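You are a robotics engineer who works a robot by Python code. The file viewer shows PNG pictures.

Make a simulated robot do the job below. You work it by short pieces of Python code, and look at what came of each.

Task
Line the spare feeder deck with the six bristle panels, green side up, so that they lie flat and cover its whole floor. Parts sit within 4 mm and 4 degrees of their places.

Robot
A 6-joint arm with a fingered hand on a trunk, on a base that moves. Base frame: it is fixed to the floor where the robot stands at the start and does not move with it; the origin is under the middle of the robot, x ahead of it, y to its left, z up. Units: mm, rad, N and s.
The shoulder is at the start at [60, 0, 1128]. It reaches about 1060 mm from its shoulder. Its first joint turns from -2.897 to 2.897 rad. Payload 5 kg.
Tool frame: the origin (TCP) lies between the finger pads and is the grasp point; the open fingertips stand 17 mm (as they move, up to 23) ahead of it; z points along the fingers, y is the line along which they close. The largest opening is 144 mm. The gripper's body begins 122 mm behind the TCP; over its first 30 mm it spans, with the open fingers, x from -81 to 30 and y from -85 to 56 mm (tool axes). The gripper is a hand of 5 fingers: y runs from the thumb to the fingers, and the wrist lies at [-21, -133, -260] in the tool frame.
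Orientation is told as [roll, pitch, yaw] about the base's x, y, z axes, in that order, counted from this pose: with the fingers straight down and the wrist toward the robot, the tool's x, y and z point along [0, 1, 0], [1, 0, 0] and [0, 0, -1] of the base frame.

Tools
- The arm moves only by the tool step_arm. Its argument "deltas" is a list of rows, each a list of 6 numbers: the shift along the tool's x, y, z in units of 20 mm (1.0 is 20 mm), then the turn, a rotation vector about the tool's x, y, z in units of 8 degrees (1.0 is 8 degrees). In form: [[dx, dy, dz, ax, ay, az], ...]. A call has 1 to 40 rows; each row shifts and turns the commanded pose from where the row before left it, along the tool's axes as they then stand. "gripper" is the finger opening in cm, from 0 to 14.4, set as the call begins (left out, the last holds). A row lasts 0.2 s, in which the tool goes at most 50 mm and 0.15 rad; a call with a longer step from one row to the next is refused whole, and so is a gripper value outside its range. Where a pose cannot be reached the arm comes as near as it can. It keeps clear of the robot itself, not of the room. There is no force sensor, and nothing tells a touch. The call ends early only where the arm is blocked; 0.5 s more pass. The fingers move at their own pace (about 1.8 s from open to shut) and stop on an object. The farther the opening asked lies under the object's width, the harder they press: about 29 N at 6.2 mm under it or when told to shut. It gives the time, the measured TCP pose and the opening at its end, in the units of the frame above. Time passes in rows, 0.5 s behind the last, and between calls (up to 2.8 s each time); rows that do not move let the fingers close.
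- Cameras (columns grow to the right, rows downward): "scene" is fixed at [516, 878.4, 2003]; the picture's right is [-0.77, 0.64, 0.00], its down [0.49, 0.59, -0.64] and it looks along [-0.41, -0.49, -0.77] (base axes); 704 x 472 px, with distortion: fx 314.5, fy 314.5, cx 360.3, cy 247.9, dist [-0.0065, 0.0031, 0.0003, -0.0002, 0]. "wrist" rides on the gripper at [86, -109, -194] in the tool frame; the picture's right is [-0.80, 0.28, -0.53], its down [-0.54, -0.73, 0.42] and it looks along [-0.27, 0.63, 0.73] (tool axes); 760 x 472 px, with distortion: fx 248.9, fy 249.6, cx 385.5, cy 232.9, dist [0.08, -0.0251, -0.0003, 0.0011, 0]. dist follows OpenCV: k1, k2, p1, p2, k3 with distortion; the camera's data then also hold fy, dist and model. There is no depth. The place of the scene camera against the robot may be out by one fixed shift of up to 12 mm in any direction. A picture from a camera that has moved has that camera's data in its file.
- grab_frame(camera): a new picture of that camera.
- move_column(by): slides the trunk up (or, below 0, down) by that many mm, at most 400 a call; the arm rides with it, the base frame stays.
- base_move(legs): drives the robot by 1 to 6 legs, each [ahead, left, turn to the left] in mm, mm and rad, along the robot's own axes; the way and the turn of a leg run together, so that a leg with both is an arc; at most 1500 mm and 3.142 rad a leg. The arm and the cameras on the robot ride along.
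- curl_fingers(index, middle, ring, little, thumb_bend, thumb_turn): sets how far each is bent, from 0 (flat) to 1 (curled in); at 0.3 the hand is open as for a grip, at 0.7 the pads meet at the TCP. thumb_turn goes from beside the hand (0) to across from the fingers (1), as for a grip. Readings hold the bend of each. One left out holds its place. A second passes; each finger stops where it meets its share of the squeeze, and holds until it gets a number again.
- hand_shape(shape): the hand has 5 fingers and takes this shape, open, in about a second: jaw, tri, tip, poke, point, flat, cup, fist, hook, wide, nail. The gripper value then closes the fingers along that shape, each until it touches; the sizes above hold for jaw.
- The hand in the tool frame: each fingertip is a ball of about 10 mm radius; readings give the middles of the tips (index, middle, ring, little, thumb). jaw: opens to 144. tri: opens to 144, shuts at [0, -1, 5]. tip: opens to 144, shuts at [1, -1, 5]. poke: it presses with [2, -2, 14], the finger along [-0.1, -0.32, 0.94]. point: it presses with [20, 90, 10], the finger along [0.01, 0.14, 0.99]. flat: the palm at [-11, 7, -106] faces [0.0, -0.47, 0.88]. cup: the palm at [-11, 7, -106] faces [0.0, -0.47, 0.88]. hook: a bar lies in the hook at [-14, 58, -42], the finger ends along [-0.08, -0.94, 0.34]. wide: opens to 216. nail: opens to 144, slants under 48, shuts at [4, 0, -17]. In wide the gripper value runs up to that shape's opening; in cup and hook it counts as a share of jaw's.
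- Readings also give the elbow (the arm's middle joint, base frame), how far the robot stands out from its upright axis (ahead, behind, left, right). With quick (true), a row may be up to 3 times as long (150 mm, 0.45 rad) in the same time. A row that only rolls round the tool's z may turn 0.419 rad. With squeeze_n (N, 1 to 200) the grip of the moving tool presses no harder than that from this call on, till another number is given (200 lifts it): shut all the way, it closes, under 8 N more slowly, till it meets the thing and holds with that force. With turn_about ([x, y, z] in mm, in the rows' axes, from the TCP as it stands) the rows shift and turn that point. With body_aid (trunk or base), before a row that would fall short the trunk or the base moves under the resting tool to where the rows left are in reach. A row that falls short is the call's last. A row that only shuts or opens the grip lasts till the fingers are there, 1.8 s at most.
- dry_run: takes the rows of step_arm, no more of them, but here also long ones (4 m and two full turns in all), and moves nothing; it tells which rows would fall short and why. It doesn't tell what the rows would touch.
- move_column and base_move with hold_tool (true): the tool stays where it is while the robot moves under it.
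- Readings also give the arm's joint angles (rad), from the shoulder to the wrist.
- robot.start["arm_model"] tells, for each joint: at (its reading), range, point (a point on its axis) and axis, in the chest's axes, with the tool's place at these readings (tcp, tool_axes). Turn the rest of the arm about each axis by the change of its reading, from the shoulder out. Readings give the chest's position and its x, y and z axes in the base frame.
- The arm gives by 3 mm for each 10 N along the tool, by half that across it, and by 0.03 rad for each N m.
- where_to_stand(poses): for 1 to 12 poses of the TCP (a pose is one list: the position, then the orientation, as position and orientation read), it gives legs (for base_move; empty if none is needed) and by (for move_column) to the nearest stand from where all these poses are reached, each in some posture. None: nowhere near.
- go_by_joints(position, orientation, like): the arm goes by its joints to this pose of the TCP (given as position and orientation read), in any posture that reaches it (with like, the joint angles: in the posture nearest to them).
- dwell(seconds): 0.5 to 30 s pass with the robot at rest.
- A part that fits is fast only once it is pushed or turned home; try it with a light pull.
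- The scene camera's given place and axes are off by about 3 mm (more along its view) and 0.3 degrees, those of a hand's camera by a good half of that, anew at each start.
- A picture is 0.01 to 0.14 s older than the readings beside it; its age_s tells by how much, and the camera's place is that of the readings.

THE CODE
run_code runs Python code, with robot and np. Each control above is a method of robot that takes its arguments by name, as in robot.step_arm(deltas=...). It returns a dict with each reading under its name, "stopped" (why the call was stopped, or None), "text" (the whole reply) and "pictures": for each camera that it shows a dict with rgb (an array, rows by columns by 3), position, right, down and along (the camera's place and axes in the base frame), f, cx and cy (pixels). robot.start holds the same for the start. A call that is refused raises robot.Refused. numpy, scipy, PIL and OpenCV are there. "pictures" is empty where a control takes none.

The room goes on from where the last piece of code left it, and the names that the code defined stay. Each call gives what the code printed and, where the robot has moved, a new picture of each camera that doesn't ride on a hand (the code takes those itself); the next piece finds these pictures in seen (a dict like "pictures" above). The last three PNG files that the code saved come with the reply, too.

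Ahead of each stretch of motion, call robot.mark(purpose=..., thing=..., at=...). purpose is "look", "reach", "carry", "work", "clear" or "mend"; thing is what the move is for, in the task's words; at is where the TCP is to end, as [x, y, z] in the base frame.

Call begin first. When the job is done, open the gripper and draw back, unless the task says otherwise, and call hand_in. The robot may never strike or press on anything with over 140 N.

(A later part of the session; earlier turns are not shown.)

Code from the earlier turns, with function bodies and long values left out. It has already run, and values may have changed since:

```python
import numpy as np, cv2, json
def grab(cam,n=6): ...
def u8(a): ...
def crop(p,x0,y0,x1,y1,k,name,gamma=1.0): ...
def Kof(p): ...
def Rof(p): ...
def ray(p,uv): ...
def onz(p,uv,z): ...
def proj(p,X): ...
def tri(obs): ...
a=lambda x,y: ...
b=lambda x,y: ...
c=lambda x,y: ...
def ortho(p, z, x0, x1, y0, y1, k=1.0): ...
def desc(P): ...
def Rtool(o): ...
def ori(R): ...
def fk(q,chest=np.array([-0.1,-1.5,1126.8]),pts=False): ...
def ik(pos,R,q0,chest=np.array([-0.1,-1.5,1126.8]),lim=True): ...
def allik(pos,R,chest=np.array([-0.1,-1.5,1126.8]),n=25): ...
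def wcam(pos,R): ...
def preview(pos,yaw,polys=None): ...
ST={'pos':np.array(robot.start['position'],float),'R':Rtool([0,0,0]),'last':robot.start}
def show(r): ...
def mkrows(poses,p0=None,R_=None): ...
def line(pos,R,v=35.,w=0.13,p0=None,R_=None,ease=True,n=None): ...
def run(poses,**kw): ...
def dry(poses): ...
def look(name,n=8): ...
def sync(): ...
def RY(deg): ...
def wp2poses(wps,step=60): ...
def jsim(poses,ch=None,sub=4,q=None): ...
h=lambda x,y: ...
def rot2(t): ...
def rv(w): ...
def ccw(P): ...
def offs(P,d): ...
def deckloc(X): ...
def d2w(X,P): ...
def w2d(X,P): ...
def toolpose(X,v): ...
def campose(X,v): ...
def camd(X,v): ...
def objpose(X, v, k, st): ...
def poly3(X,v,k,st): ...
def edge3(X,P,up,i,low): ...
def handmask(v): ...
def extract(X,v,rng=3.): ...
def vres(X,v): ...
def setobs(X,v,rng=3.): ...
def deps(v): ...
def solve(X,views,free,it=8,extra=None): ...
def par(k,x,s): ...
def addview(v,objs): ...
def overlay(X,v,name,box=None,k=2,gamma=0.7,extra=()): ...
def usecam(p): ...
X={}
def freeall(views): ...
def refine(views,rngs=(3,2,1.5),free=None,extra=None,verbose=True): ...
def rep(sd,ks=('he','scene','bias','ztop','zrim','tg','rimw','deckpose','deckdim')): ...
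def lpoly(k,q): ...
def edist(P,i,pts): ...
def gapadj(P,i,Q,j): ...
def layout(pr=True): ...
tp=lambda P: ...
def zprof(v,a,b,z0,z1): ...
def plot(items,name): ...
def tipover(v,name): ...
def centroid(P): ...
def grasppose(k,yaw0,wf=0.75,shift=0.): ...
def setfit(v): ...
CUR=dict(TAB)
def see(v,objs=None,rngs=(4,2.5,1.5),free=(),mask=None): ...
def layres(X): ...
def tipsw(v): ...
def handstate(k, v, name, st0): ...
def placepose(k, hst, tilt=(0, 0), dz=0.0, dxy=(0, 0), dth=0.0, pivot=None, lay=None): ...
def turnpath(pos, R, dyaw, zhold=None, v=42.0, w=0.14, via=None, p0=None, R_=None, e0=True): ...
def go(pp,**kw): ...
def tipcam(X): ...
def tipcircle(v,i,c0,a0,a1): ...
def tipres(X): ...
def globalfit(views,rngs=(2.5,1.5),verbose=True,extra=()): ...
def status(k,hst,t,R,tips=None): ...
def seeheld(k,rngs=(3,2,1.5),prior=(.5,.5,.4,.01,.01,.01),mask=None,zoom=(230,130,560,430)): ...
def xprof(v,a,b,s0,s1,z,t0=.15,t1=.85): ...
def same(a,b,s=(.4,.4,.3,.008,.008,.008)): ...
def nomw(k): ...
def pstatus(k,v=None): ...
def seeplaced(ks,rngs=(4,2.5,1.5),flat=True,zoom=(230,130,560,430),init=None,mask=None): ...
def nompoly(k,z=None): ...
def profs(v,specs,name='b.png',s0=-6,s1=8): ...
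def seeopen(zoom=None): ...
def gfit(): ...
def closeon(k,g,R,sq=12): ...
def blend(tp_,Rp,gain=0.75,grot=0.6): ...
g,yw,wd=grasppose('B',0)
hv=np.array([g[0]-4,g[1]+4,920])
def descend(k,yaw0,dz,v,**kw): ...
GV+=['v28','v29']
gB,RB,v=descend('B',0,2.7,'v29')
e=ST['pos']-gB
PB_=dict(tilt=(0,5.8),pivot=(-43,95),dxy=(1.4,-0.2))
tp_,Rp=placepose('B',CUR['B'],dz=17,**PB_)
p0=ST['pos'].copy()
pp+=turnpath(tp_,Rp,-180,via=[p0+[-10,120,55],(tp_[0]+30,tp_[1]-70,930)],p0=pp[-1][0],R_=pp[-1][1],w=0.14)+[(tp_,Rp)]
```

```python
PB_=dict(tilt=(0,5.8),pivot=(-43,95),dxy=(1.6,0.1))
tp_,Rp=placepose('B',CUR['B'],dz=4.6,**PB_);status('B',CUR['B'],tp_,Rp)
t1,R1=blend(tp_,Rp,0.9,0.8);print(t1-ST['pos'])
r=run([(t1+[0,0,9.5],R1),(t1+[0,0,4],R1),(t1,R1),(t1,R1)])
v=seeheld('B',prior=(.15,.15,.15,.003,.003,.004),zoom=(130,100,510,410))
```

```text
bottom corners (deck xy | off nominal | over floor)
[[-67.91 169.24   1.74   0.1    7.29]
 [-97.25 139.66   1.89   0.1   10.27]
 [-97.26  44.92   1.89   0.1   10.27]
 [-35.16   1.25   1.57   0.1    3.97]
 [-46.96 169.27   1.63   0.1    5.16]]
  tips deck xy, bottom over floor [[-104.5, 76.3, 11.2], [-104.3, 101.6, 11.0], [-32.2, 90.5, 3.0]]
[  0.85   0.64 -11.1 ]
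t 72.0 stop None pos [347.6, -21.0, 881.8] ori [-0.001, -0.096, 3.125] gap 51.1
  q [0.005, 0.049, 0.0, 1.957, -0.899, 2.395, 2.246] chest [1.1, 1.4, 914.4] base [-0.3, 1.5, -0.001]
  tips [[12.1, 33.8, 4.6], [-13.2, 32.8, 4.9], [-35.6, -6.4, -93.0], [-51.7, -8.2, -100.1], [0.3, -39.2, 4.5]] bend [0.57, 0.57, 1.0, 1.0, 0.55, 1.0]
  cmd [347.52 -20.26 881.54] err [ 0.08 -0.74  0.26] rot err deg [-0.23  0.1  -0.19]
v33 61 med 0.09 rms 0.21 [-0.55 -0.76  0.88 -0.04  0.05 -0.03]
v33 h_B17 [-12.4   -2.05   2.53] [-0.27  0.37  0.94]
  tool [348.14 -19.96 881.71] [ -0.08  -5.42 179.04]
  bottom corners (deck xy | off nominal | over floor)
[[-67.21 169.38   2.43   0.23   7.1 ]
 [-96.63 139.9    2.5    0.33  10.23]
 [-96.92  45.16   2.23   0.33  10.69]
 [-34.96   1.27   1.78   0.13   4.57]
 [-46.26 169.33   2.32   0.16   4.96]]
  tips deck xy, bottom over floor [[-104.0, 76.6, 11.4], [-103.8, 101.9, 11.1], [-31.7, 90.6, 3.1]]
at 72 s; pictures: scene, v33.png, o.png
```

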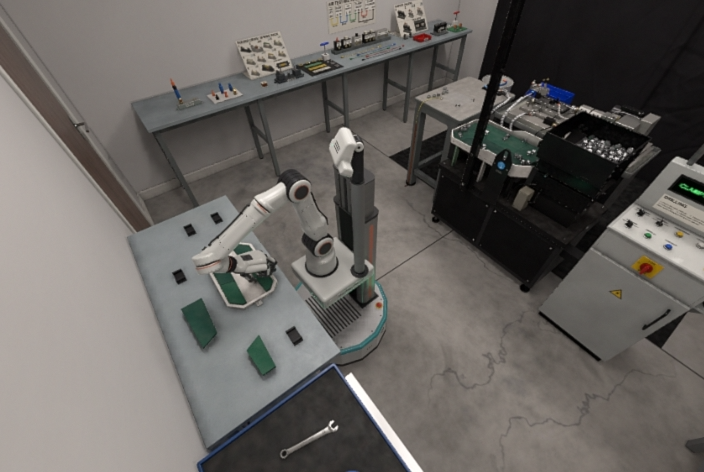

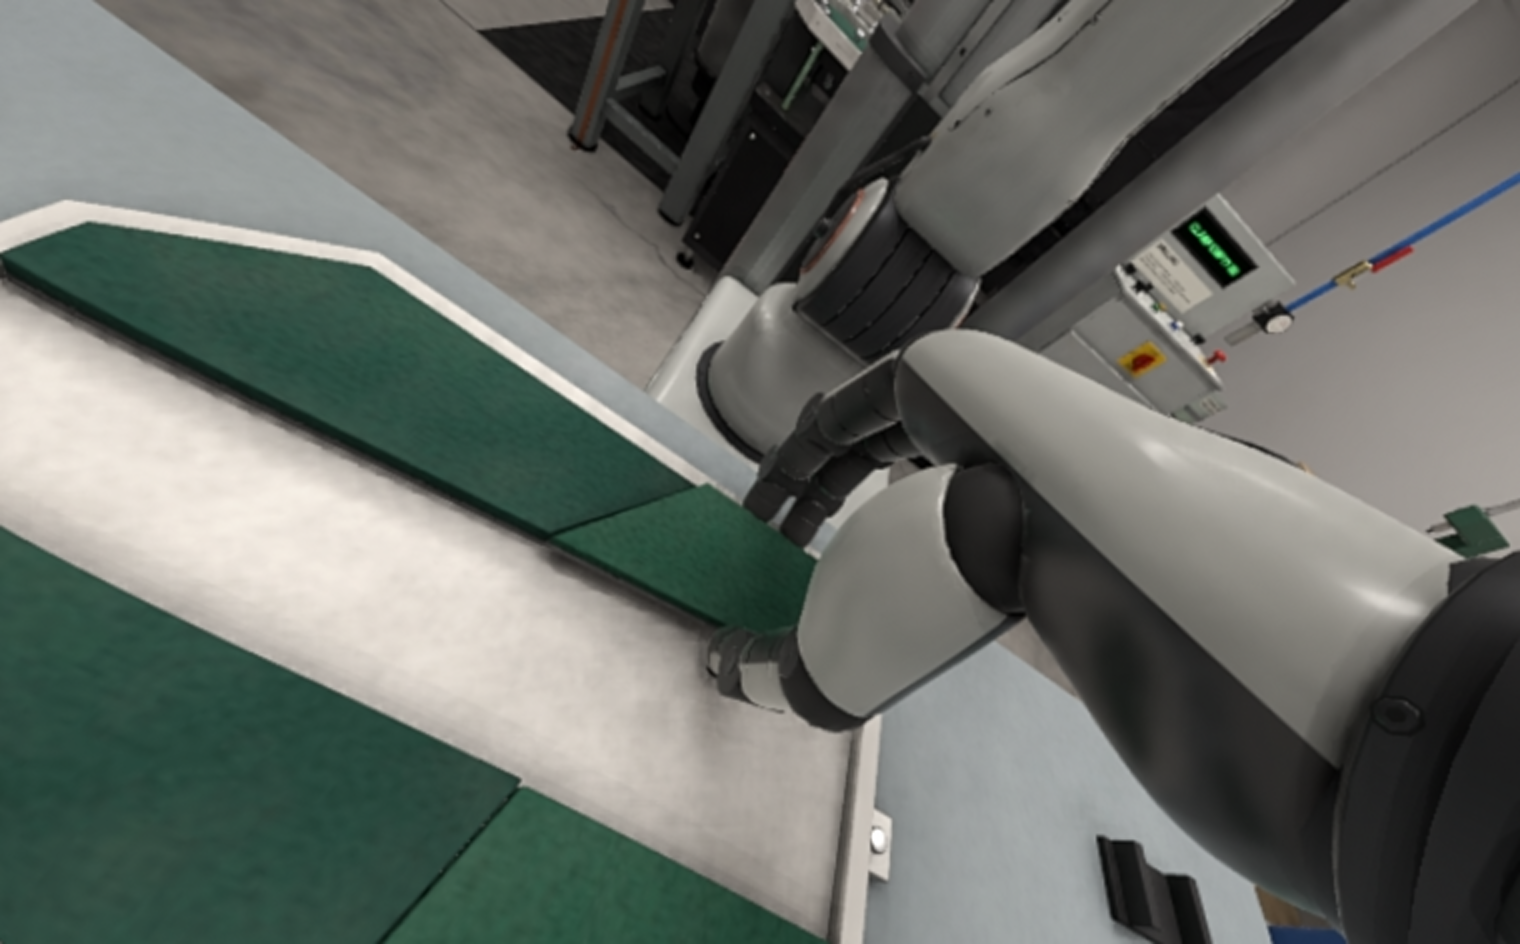

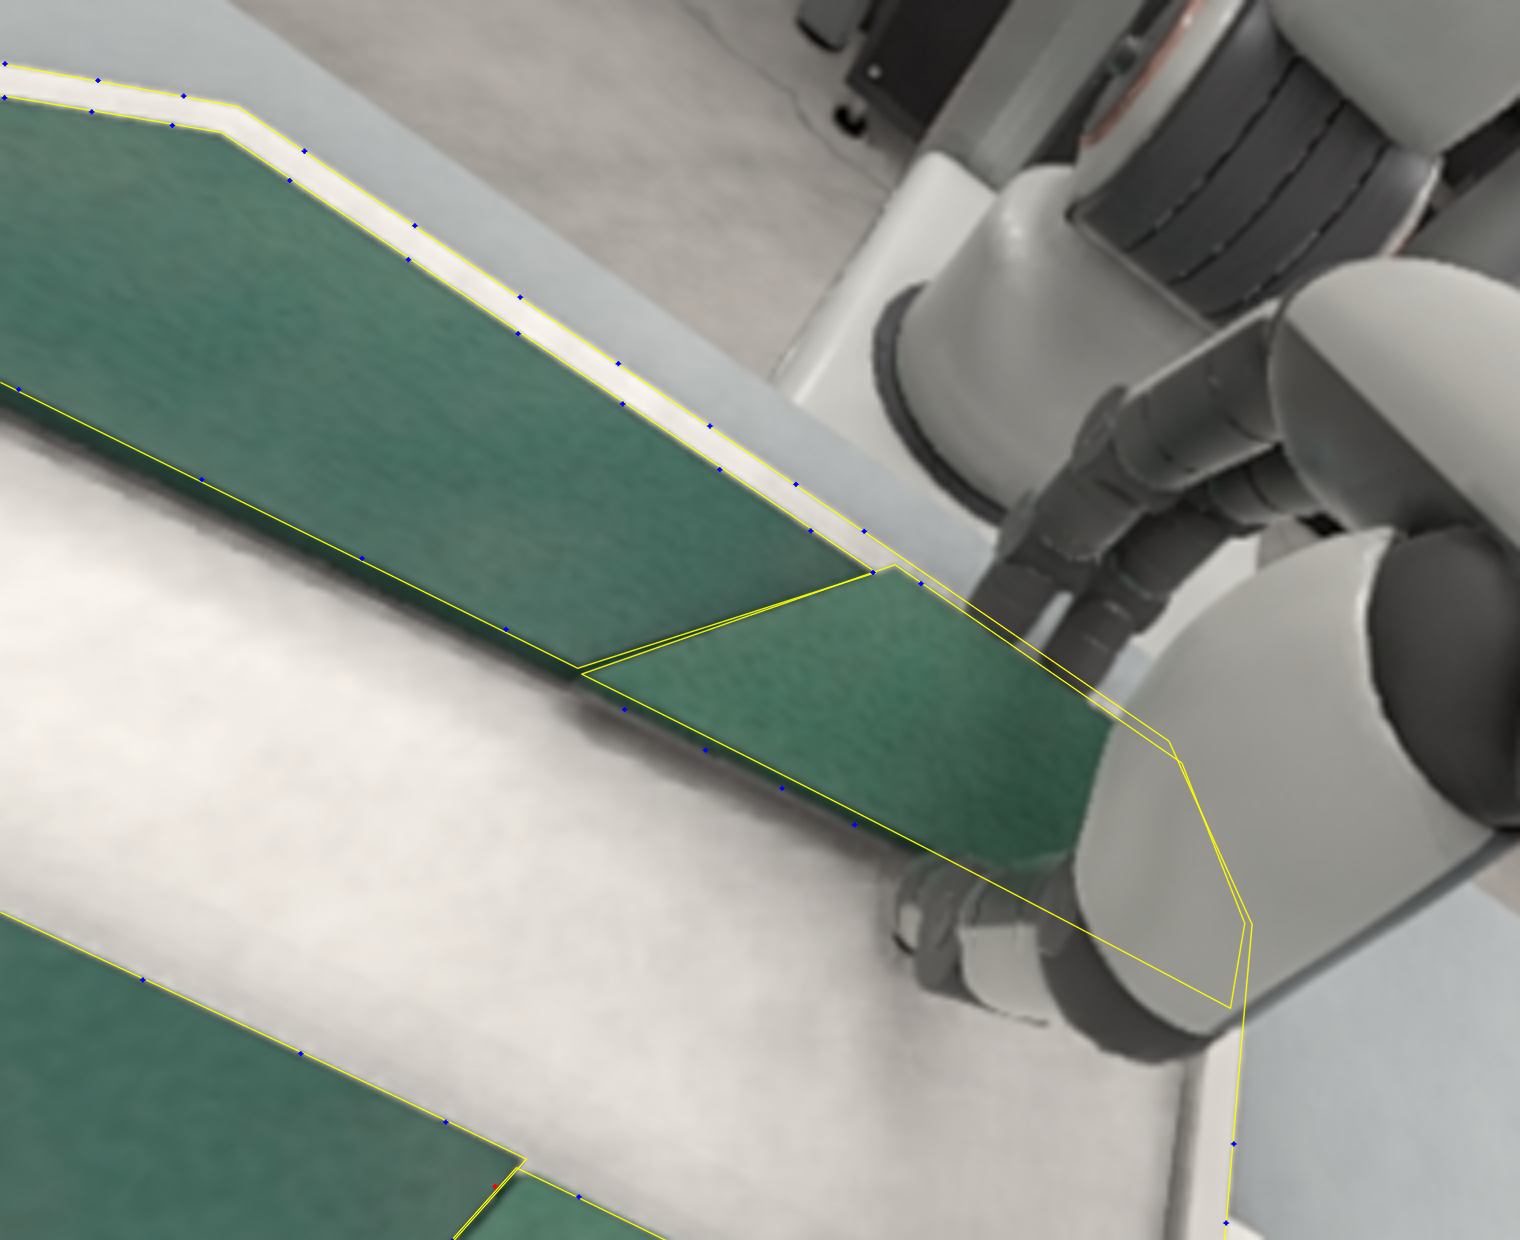

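```python
t1=ST['pos']+[-1.5,0.0,-0.4]
r=run([(t1,ST['R'])])
robot.mark(purpose='clear',thing='bristle panel B',at=[float(x) for x in t1])
r=run([(t1,ST['R'])],gripper=6.4)
v=seeplaced('BF',zoom=(130,100,510,410))
```

```text
t 72.7 stop None pos [345.8, -21.5, 882.1] ori [-0.001, -0.095, 3.125] gap 51.1
  q [0.007, 0.044, 0.0, 1.963, -0.899, 2.393, 2.244] chest [1.1, 1.4, 914.4] base [-0.3, 1.5, -0.001]
  tips [[12.1, 33.8, 4.6], [-13.2, 32.8, 4.9], [-35.6, -6.4, -93.0], [-51.7, -8.2, -100.1], [0.3, -39.2, 4.5]] bend [0.57, 0.57, 1.0, 1.0, 0.55, 1.0]
  cmd [346.64 -19.96 881.31] err [-0.84 -1.54  0.79] rot err deg [-0.02  0.02  0.01]
t 74.2 stop None pos [345.8, -21.5, 882.5] ori [-0.001, -0.095, 3.125] gap 65.5
  q [0.007, 0.044, 0.0, 1.963, -0.899, 2.393, 2.244] chest [1.1, 1.4, 914.4] base [-0.3, 1.5, -0.001]
  tips [[12.6, 41.3, 5.2], [-12.0, 42.5, 5.9], [-34.7, -9.1, -83.4], [-51.0, -11.8, -89.1], [-0.2, -45.3, 3.6]] bend [0.53, 0.52, 0.97, 0.97, 0.51, 1.0]
  cmd [346.64 -19.96 881.31] err [-0.84 -1.54  1.19] rot err deg [-0.02  0.02  0.01]
v34 71 med 0.09 rms 0.20 [-0.09 -0.65 -1.1   0.05  0.05  0.03]
v34 tool [346.25 -20.79 881.96] [ -0.08  -5.33 179.06]
  B centre off [ 0.15 -0.35] turn 0.61 corner offs [[-0.7, -0.4], [-0.4, -0.7], [0.6, -0.7], [1.1, -0.0], [-0.7, -0.1]] z [4.5 4.5 4.5 4.5 4.5]
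  F centre off [-0.59  0.42] turn 0.06 corner offs [[-0.7, 0.5], [-0.7, 0.4], [-0.5, 0.4], [-0.5, 0.4], [-0.5, 0.5]] z [4.5 4.5 4.5 4.5 4.5]
  tips deck xy, bottom over floor [[-113.3, 75.0, 11.7], [-115.3, 99.5, 11.2], [-27.4, 90.4, 3.8]]
at 74 s; pictures: scene, v34.png, o.png
```

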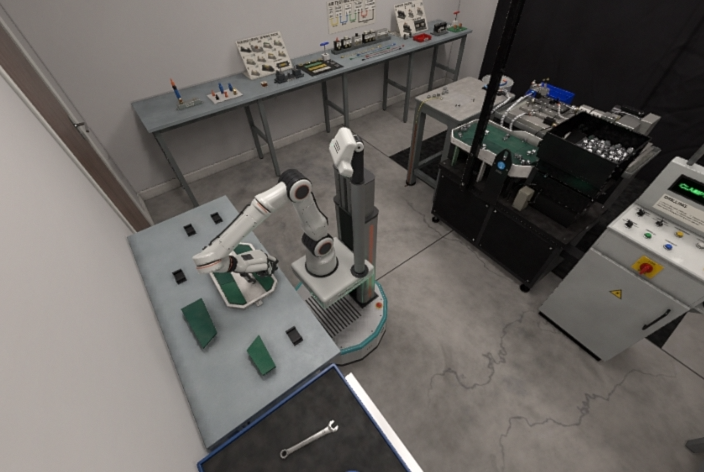

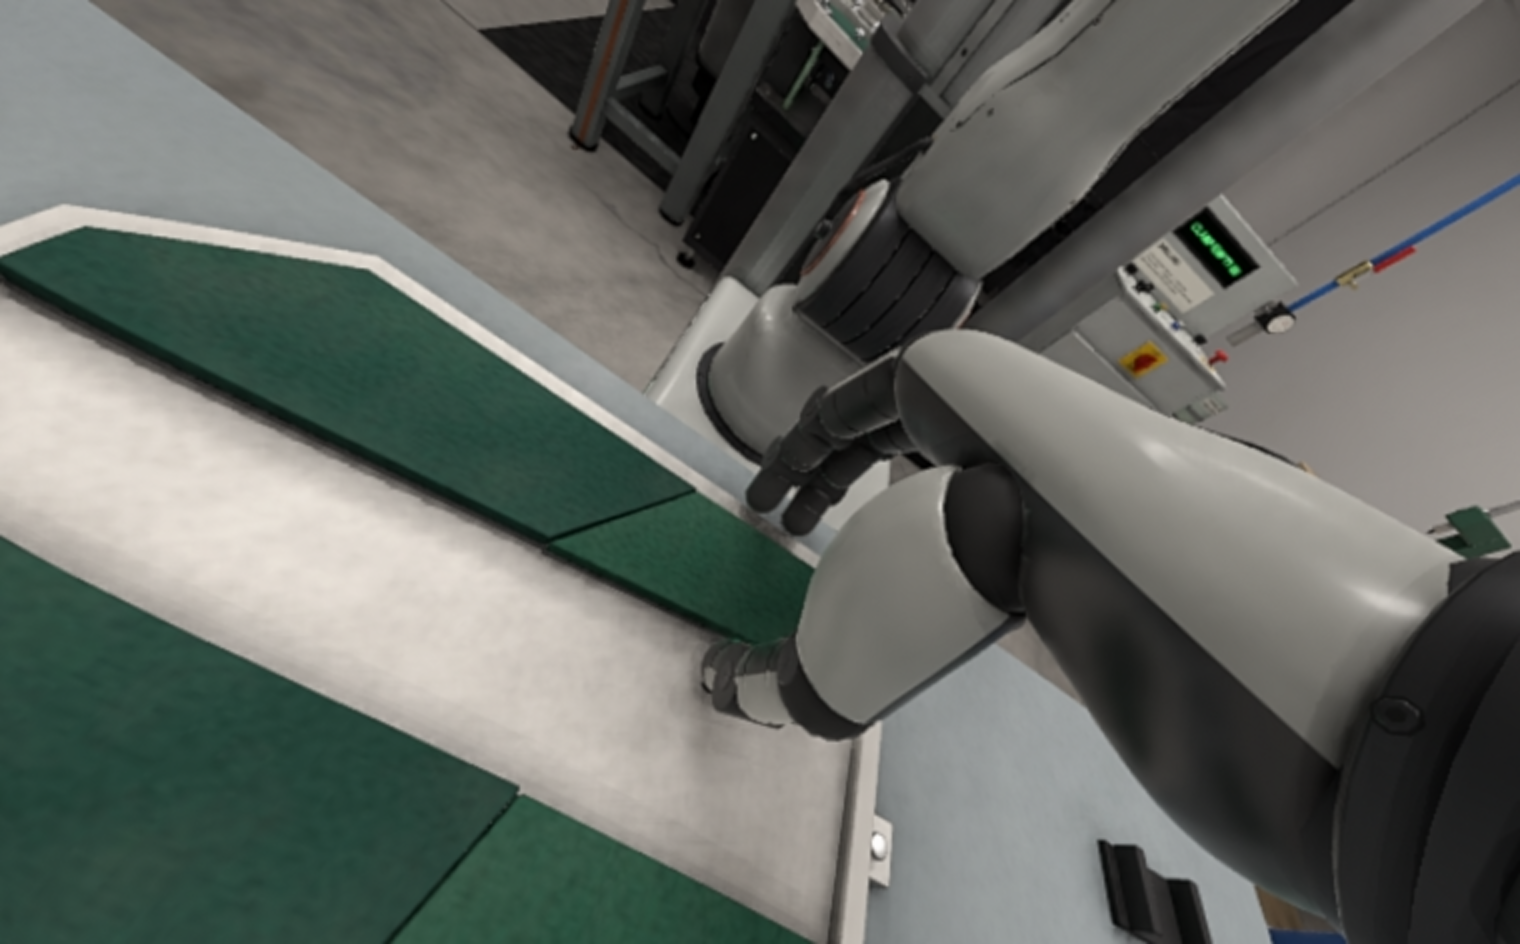

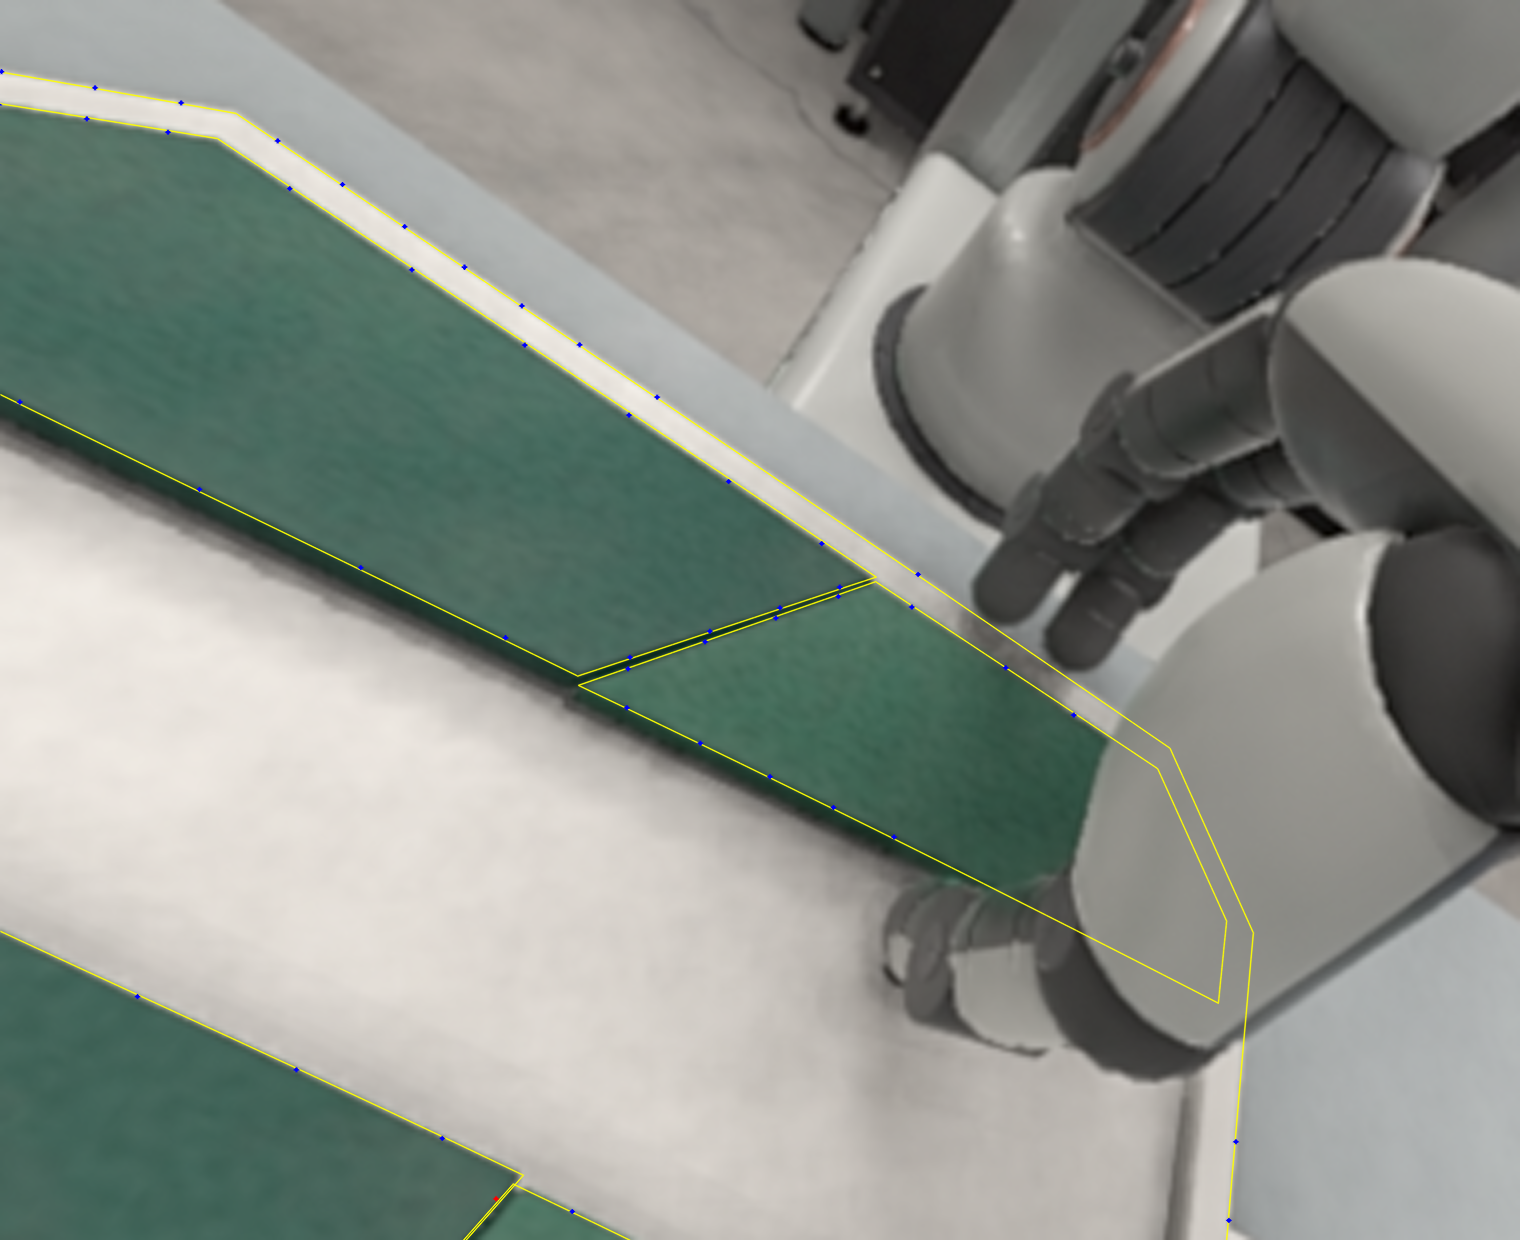

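```python
def dv(x,y,z=0.): return np.r_[rot2(X['deckpose'][2])@[x,y],z]
p0=ST['pos'].copy()
pp=[(p0+dv(0,-16,0),ST['R']),(p0+dv(-0.5,-32,0),ST['R']),(p0+dv(-3,-33,0),ST['R']),(p0+dv(-5.2,-33,0),ST['R'])]
robot.mark(purpose='work',thing='bristle panel B, pushed to the rim',at=[float(x) for x in pp[-1][0]])
r=go(pp)
v=seeplaced('BF',zoom=(130,100,510,410))
```

```text
t 75.3 stop None pos [340.5, -54.8, 881.5] ori [-0.002, -0.093, 3.125] gap 65.1
  q [0.084, 0.03, 0.0, 1.977, -0.946, 2.386, 2.176] chest [1.2, 1.3, 914.4] base [-0.3, 1.5, -0.001]
  tips [[12.6, 41.3, 5.2], [-12.0, 42.5, 5.9], [-35.5, -10.9, -78.4], [-51.7, -12.9, -88.4], [-0.1, -45.4, 3.8]] bend [0.53, 0.52, 0.95, 0.96, 0.52, 1.0]
  cmd [339.51 -53.51 881.96] err [ 0.99 -1.29 -0.46] rot err deg [ 0.04 -0.01 -0.02]
v35 64 med 0.09 rms 0.18 [-0.25 -0.71  0.6   0.1   0.08  0.05]
v35 tool [340.64 -54.09 881.96] [ -0.12  -5.27 179.06]
  B centre off [-0.85 -0.12] turn -0.05 corner offs [[-0.8, -0.1], [-0.8, -0.1], [-0.9, -0.1], [-0.9, -0.1], [-0.8, -0.1]] z [4.5 4.5 4.5 4.5 4.5]
  F centre off [-0.85  0.26] turn 0.22 corner offs [[-1.1, 0.4], [-1.3, 0.1], [-0.7, 0.1], [-0.5, 0.3], [-0.5, 0.4]] z [4.5 4.5 4.5 4.5 4.5]
  tips deck xy, bottom over floor [[-117.4, 41.4, 11.7], [-119.4, 66.0, 11.1], [-31.3, 56.8, 3.6]]
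at 75 s; pictures: scene, v35.png, o.png
```

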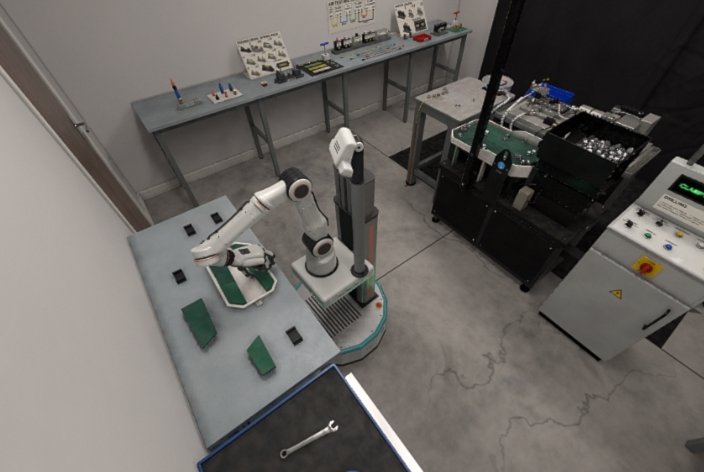

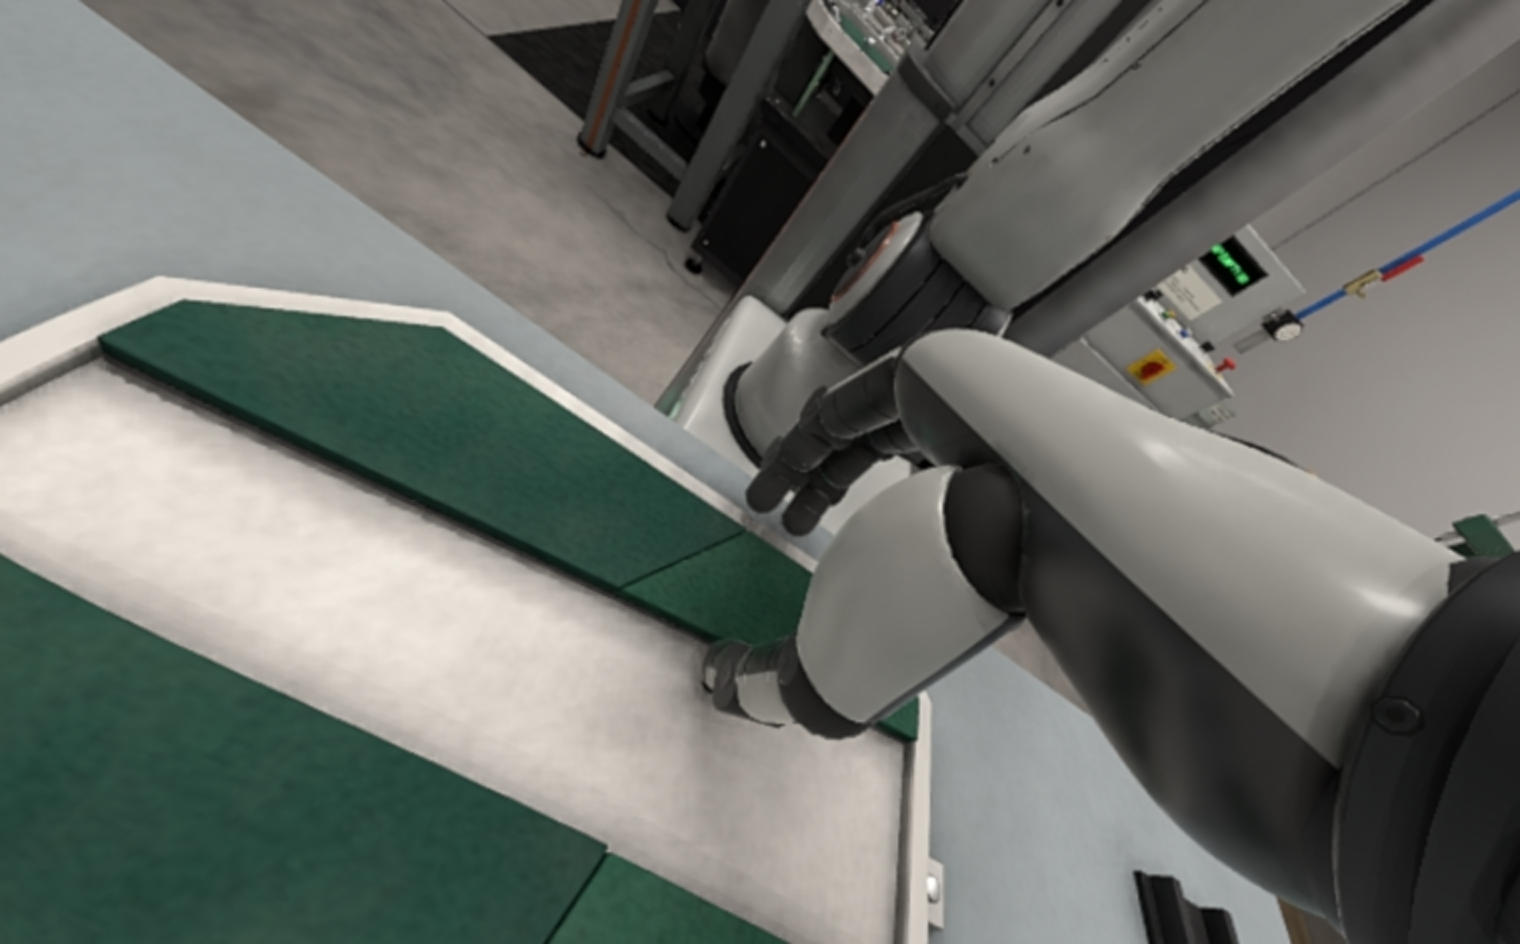

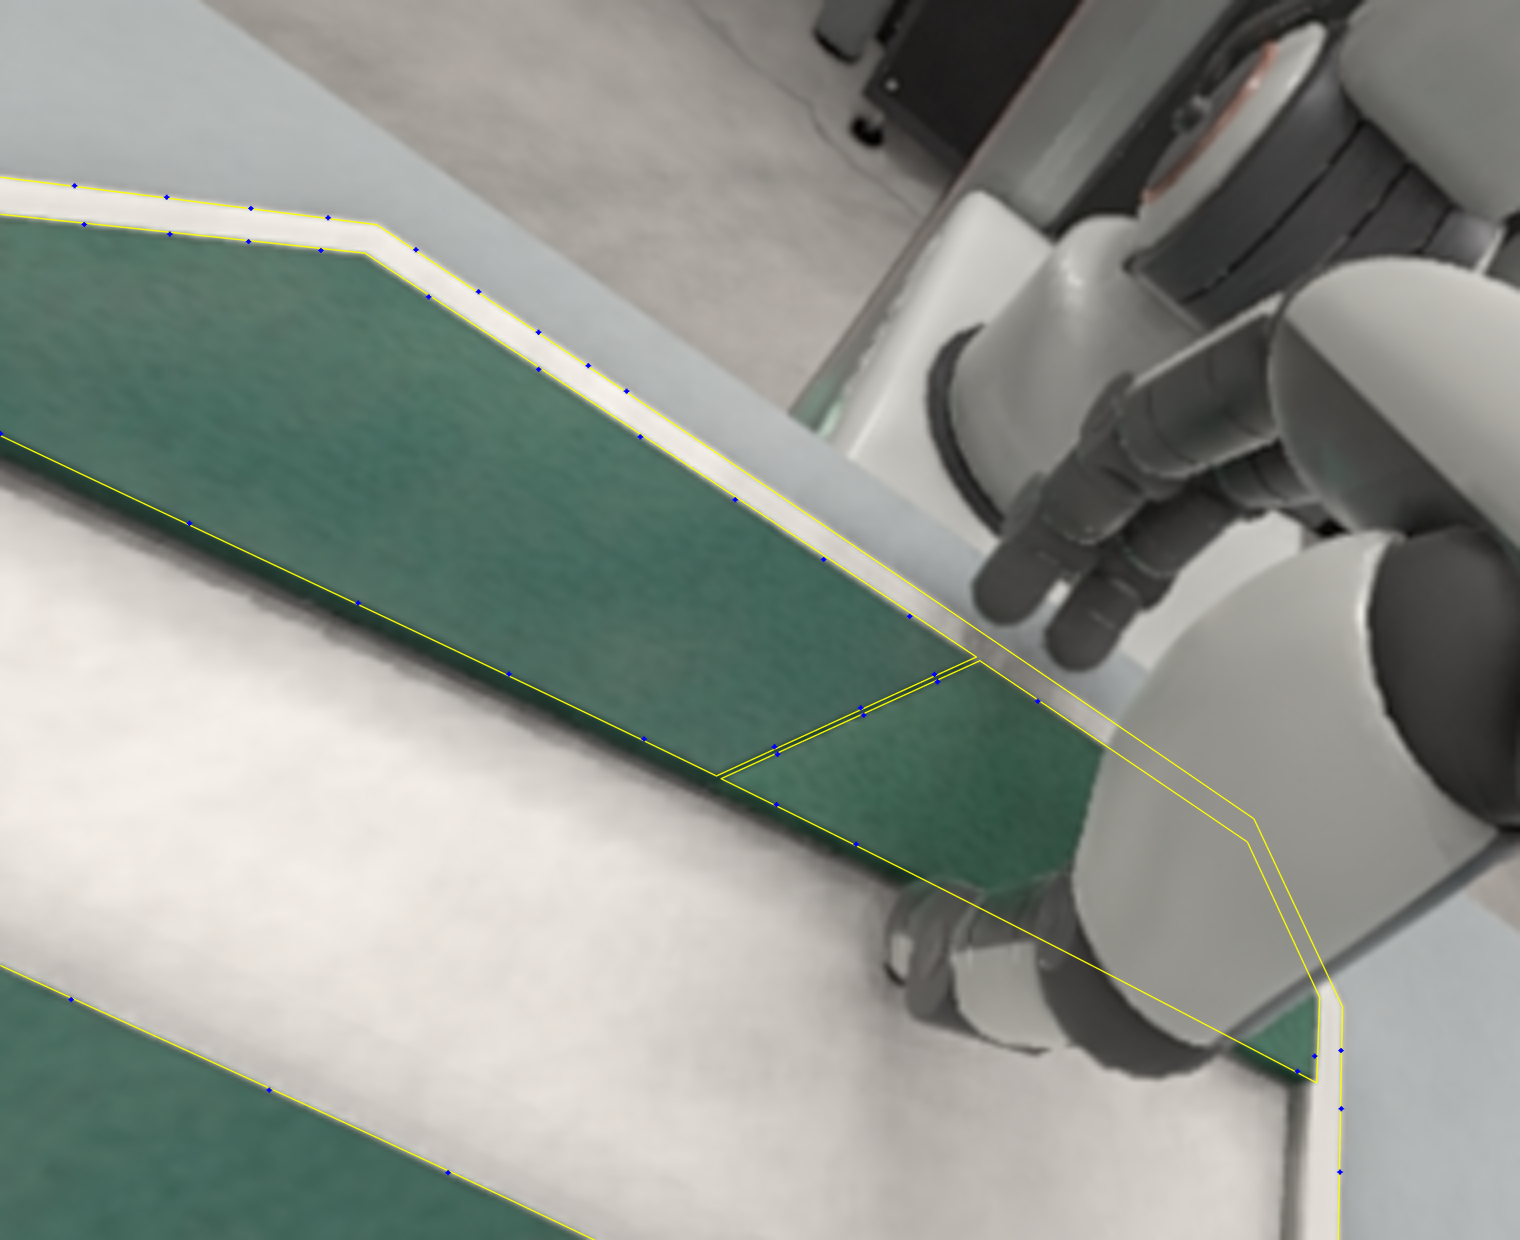

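```python
g,yw,wd=grasppose('E',0,shift=-10);print(g,yw,wd)
robot.mark(purpose='reach',thing='bristle panel E',at=[g[0],g[1],X['ztop'][0]+2.7])
p0=ST['pos'].copy();hv=np.array([g[0]-2,g[1]-6,920])
pp=[(p0+[3,0,5],ST['R']),(p0+[5,0,22],ST['R'])]
pp+=turnpath(hv,RY(yw),180,via=[p0+[70,80,60],(g[0]-15,g[1]-70,930)],p0=pp[-1][0],R_=pp[-1][1],w=0.145)+[(hv,RY(yw))]
r=go(pp,gripper=8.2)
v=seeopen()
```

```text
[527.9  286.86] -0.2514512121051404 59.916510194540095
t 81.6 stop None pos [524.5, 281.3, 919.8] ori [-0.001, 0.006, -0.004] gap 80.3
  q [-0.663, -0.058, 0.0, 1.941, -0.784, 0.939, 0.705] chest [1.1, 1.9, 914.4] base [-0.3, 1.5, -0.001]
  tips [[11.6, 51.6, 5.3], [-12.1, 51.1, 5.9], [-35.5, -10.9, -78.4], [-51.7, -12.9, -88.4], [0.3, -53.4, 3.8]] bend [0.47, 0.47, 0.95, 0.96, 0.48, 1.0]
  cmd [525.9  280.86 920.  ] err [-1.4   0.44 -0.2 ] rot err deg [-0.06  0.34  0.02]
v36 26 med 0.14 rms 0.21 [ 0.49 -0.52  0.67  0.   -0.04  0.05]
v36 tool [524.62 280.96 920.26] [ 0.01  0.41 -0.13]
at 82 s; pictures: scene, v36.png, o.png
```

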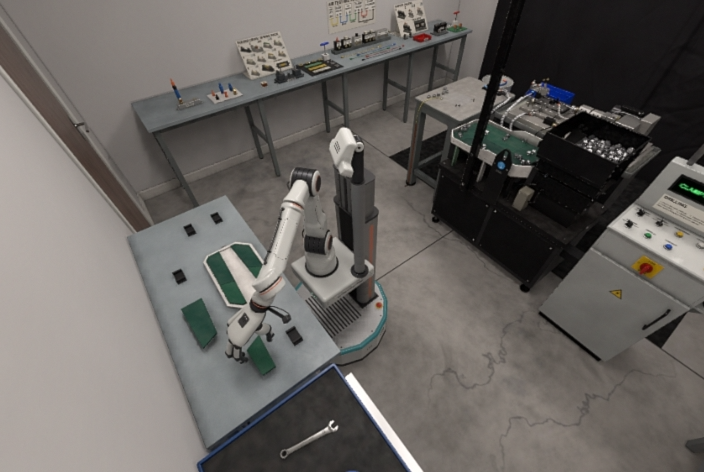

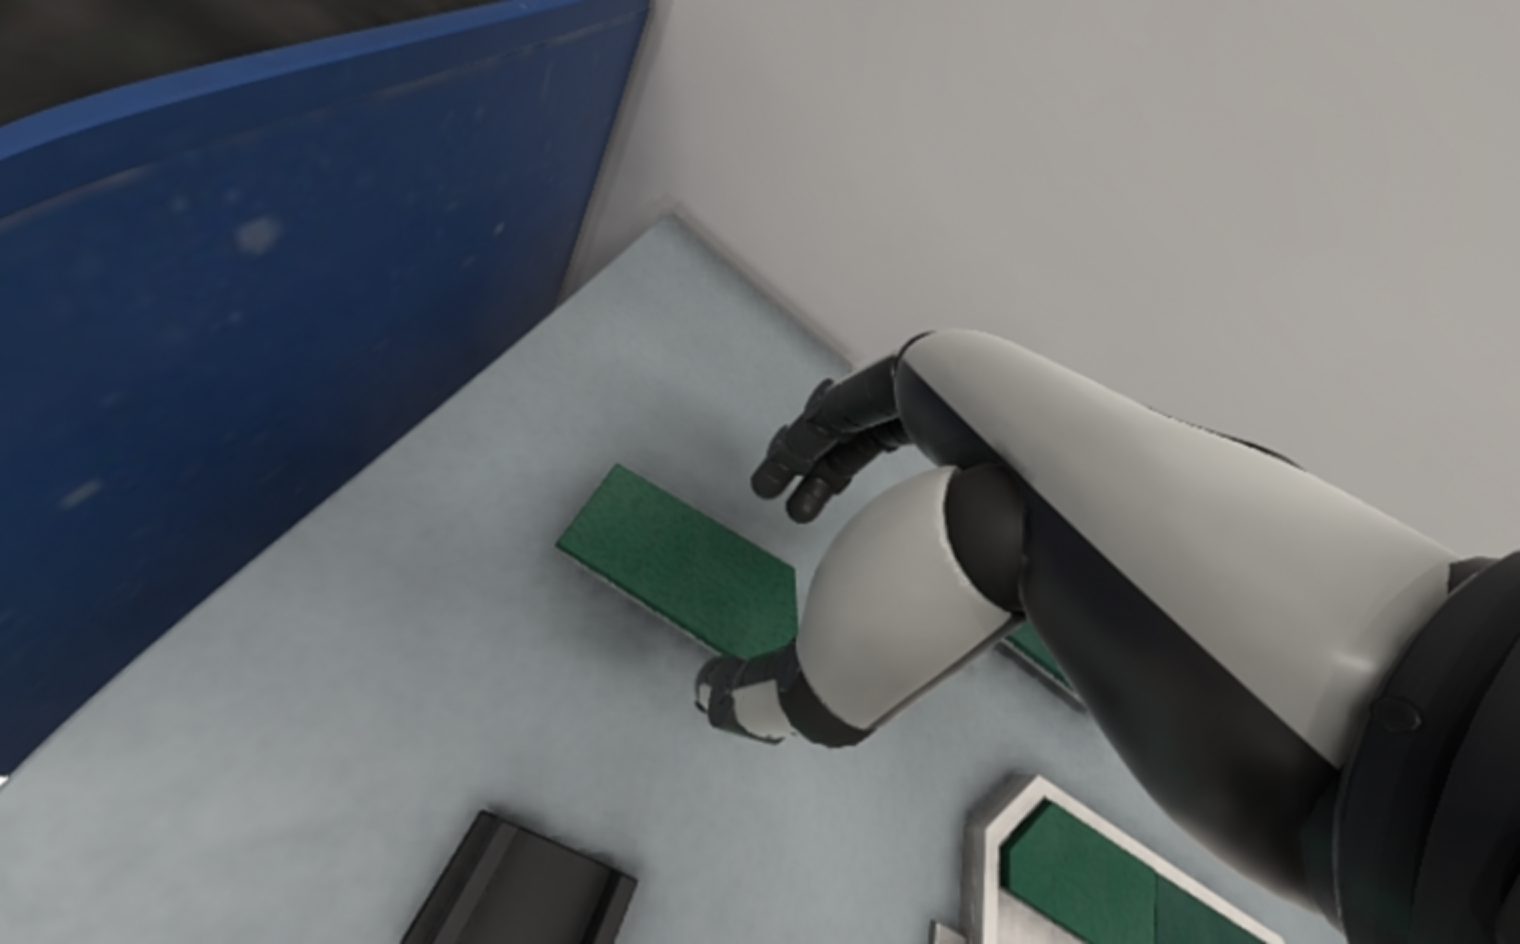

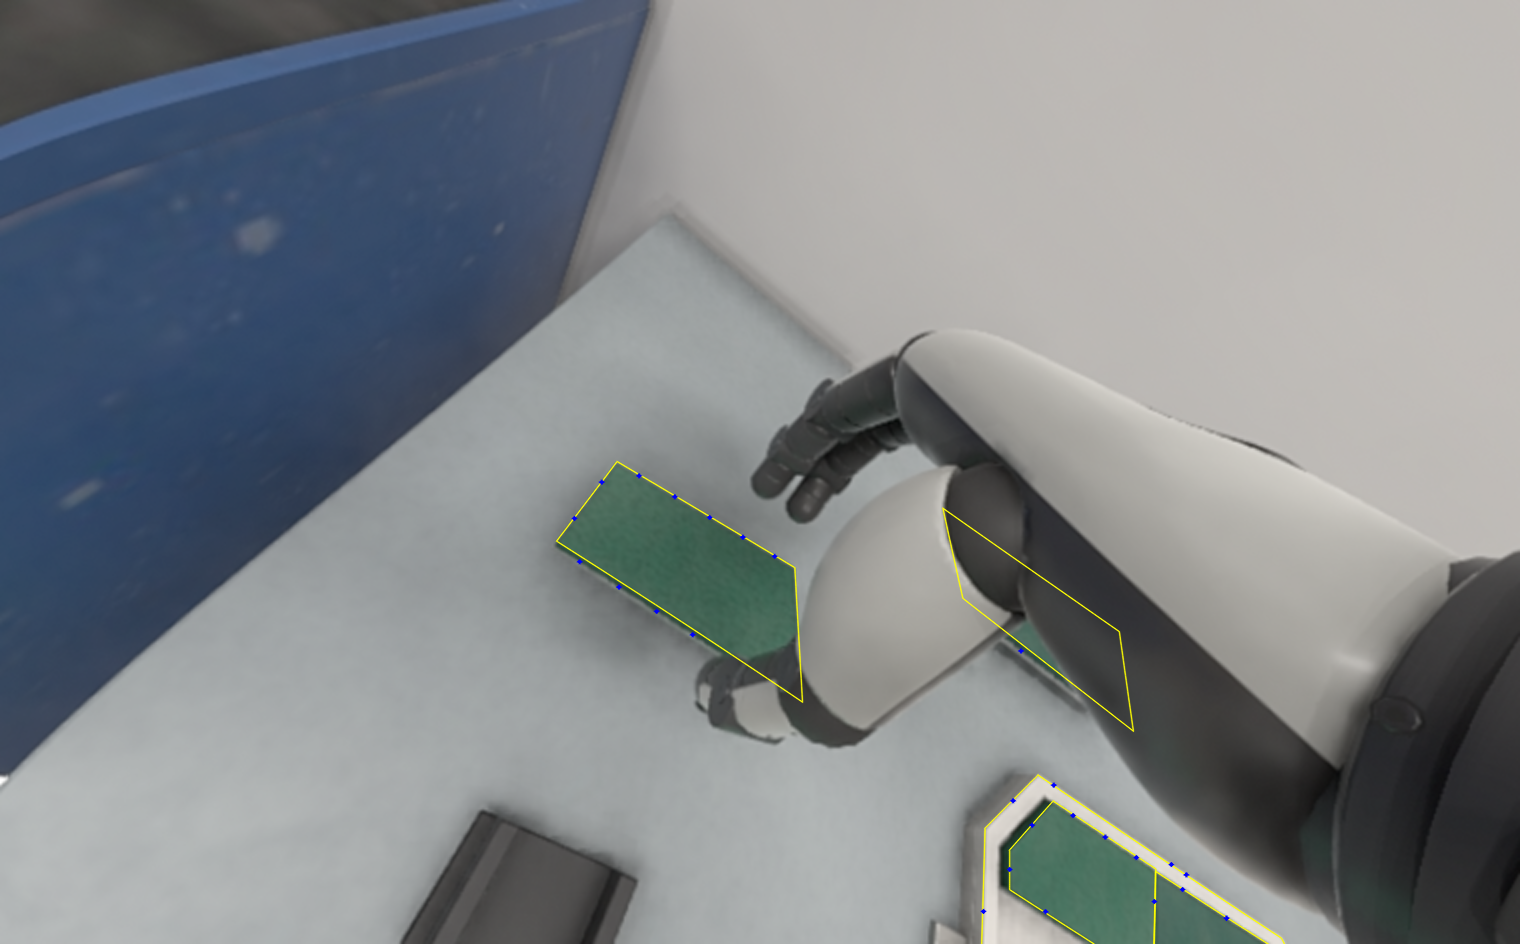

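```python
GV+=['v35','v36'];sd=gfit()
for k in 'ABCF': pstatus(k,'v35')
gE,RE,v=descend('E',0,3.2,'v36',shift=-10)
e=ST['pos']-gE
if np.abs(e).max()<2.5: v=closeon('E',ST['pos']-0.6*e,RE)
```

```text
he [ 1.9374 -3.8285 -2.1668  0.0005 -0.0025 -0.0005] +- [0.2833 0.3079 0.5522 0.0008 0.0006 0.0009]
bias [ 0.   -0.12  0.28 -0.  ] +- [0.15 0.07 0.05 0.08]
tg [7.44] +- [0.14]
ztop [881.72] +- [0.61]
zrim [866.76] +- [0.6]
zpl [871.05] +- [0.62]
rimw [12.] +- [0.01]
deckpose [ 414.0738 -112.842    -0.0467] +- [0.2523 0.2544 0.0009]
deckdim [100.01 170.02  49.87  20.07  41.87  30.15] +- [0.13 0.19 0.13 0.13 0.19 0.15]
gaps [0.75 1.38] +- [0.3  0.32]
lay rms 0.05529047364226776
  A centre off [ 0.86 -2.08] turn -0.06 corner offs [[0.9, -2.1], [0.9, -2.1], [0.9, -2.0], [0.8, -2.0], [0.8, -2.1]] z [4.3 4.3 4.3 4.3 4.3]
  B centre off [-0.79 -0.16] turn 0.03 corner offs [[-0.8, -0.2], [-0.8, -0.2], [-0.8, -0.2], [-0.8, -0.1], [-0.8, -0.1]] z [4.3 4.3 4.3 4.3 4.3]
  C centre off [ 0.06 -0.65] turn 0.20 corner offs [[0.4, -0.8], [0.4, -0.6], [0.3, -0.5], [-0.3, -0.5], [-0.3, -0.7]] z [4.3 4.3 4.3 4.3 4.3]
  F centre off [-0.74  0.25] turn 0.09 corner offs [[-0.8, 0.3], [-0.9, 0.2], [-0.7, 0.2], [-0.6, 0.3], [-0.6, 0.3]] z [4.3 4.3 4.3 4.3 4.3]
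grasp [529.54 287.  ] 884.9227197809488 -0.10451939558482623 59.69065515925095
t 82.7 stop None pos [529.1, 286.0, 884.3] ori [0.0, -0.005, -0.002] gap 80.3
  q [-0.67, -0.016, 0.0, 1.988, -0.824, 0.846, 0.819] chest [0.2, -0.2, 915.2] base [-0.3, 1.5, -0.001]
  tips [[11.6, 51.6, 5.3], [-12.1, 51.1, 5.9], [-35.5, -10.9, -78.4], [-51.7, -12.9, -88.4], [0.3, -53.4, 3.8]] bend [0.47, 0.47, 0.95, 0.96, 0.48, 1.0]
  cmd [529.54 287.   884.92] err [-0.44 -1.   -0.62] rot err deg [-0.   -0.29 -0.01]
v37 24 med 0.07 rms 0.17 [ 0.11 -0.79 -0.29  0.08  0.    0.05]
v37 tool [529.84 287.39 885.14] [ 0.08 -0.24 -0.09]
  off target [0.29 0.39 0.22] tips z under top [1.66 2.29 0.6 ]
t 85.2 stop None pos [529.1, 286.0, 886.0] ori [0.0, -0.005, -0.004] gap 53.3
  q [-0.67, -0.019, 0.0, 1.99, -0.827, 0.846, 0.82] chest [0.2, -0.3, 915.3] base [-0.3, 1.5, -0.001]
  tips [[11.2, 34.8, 6.8], [-12.2, 35.6, 6.0], [-35.2, -9.3, -89.5], [-52.3, -9.2, -99.4], [0.6, -41.0, 3.8]] bend [0.56, 0.56, 1.0, 1.0, 0.54, 1.0]
  cmd [529.66 287.16 885.01] err [-0.56 -1.16  0.99] rot err deg [-0.08 -0.05 -0.14]
v38 22 med 0.10 rms 0.20 [ 0.47 -0.13  0.73 -0.05 -0.01  0.04]
v38 h_E18 [8.72 0.29 3.52] [ 0.1  -0.02  0.73] moved [[-1.3, -0.7, -0.6], [0.1, -0.7, -0.7], [0.2, -0.1, -0.7], [-1.6, 0.1, -0.5]]
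at 85 s; pictures: scene, v37.png, o.png, v38.png
```

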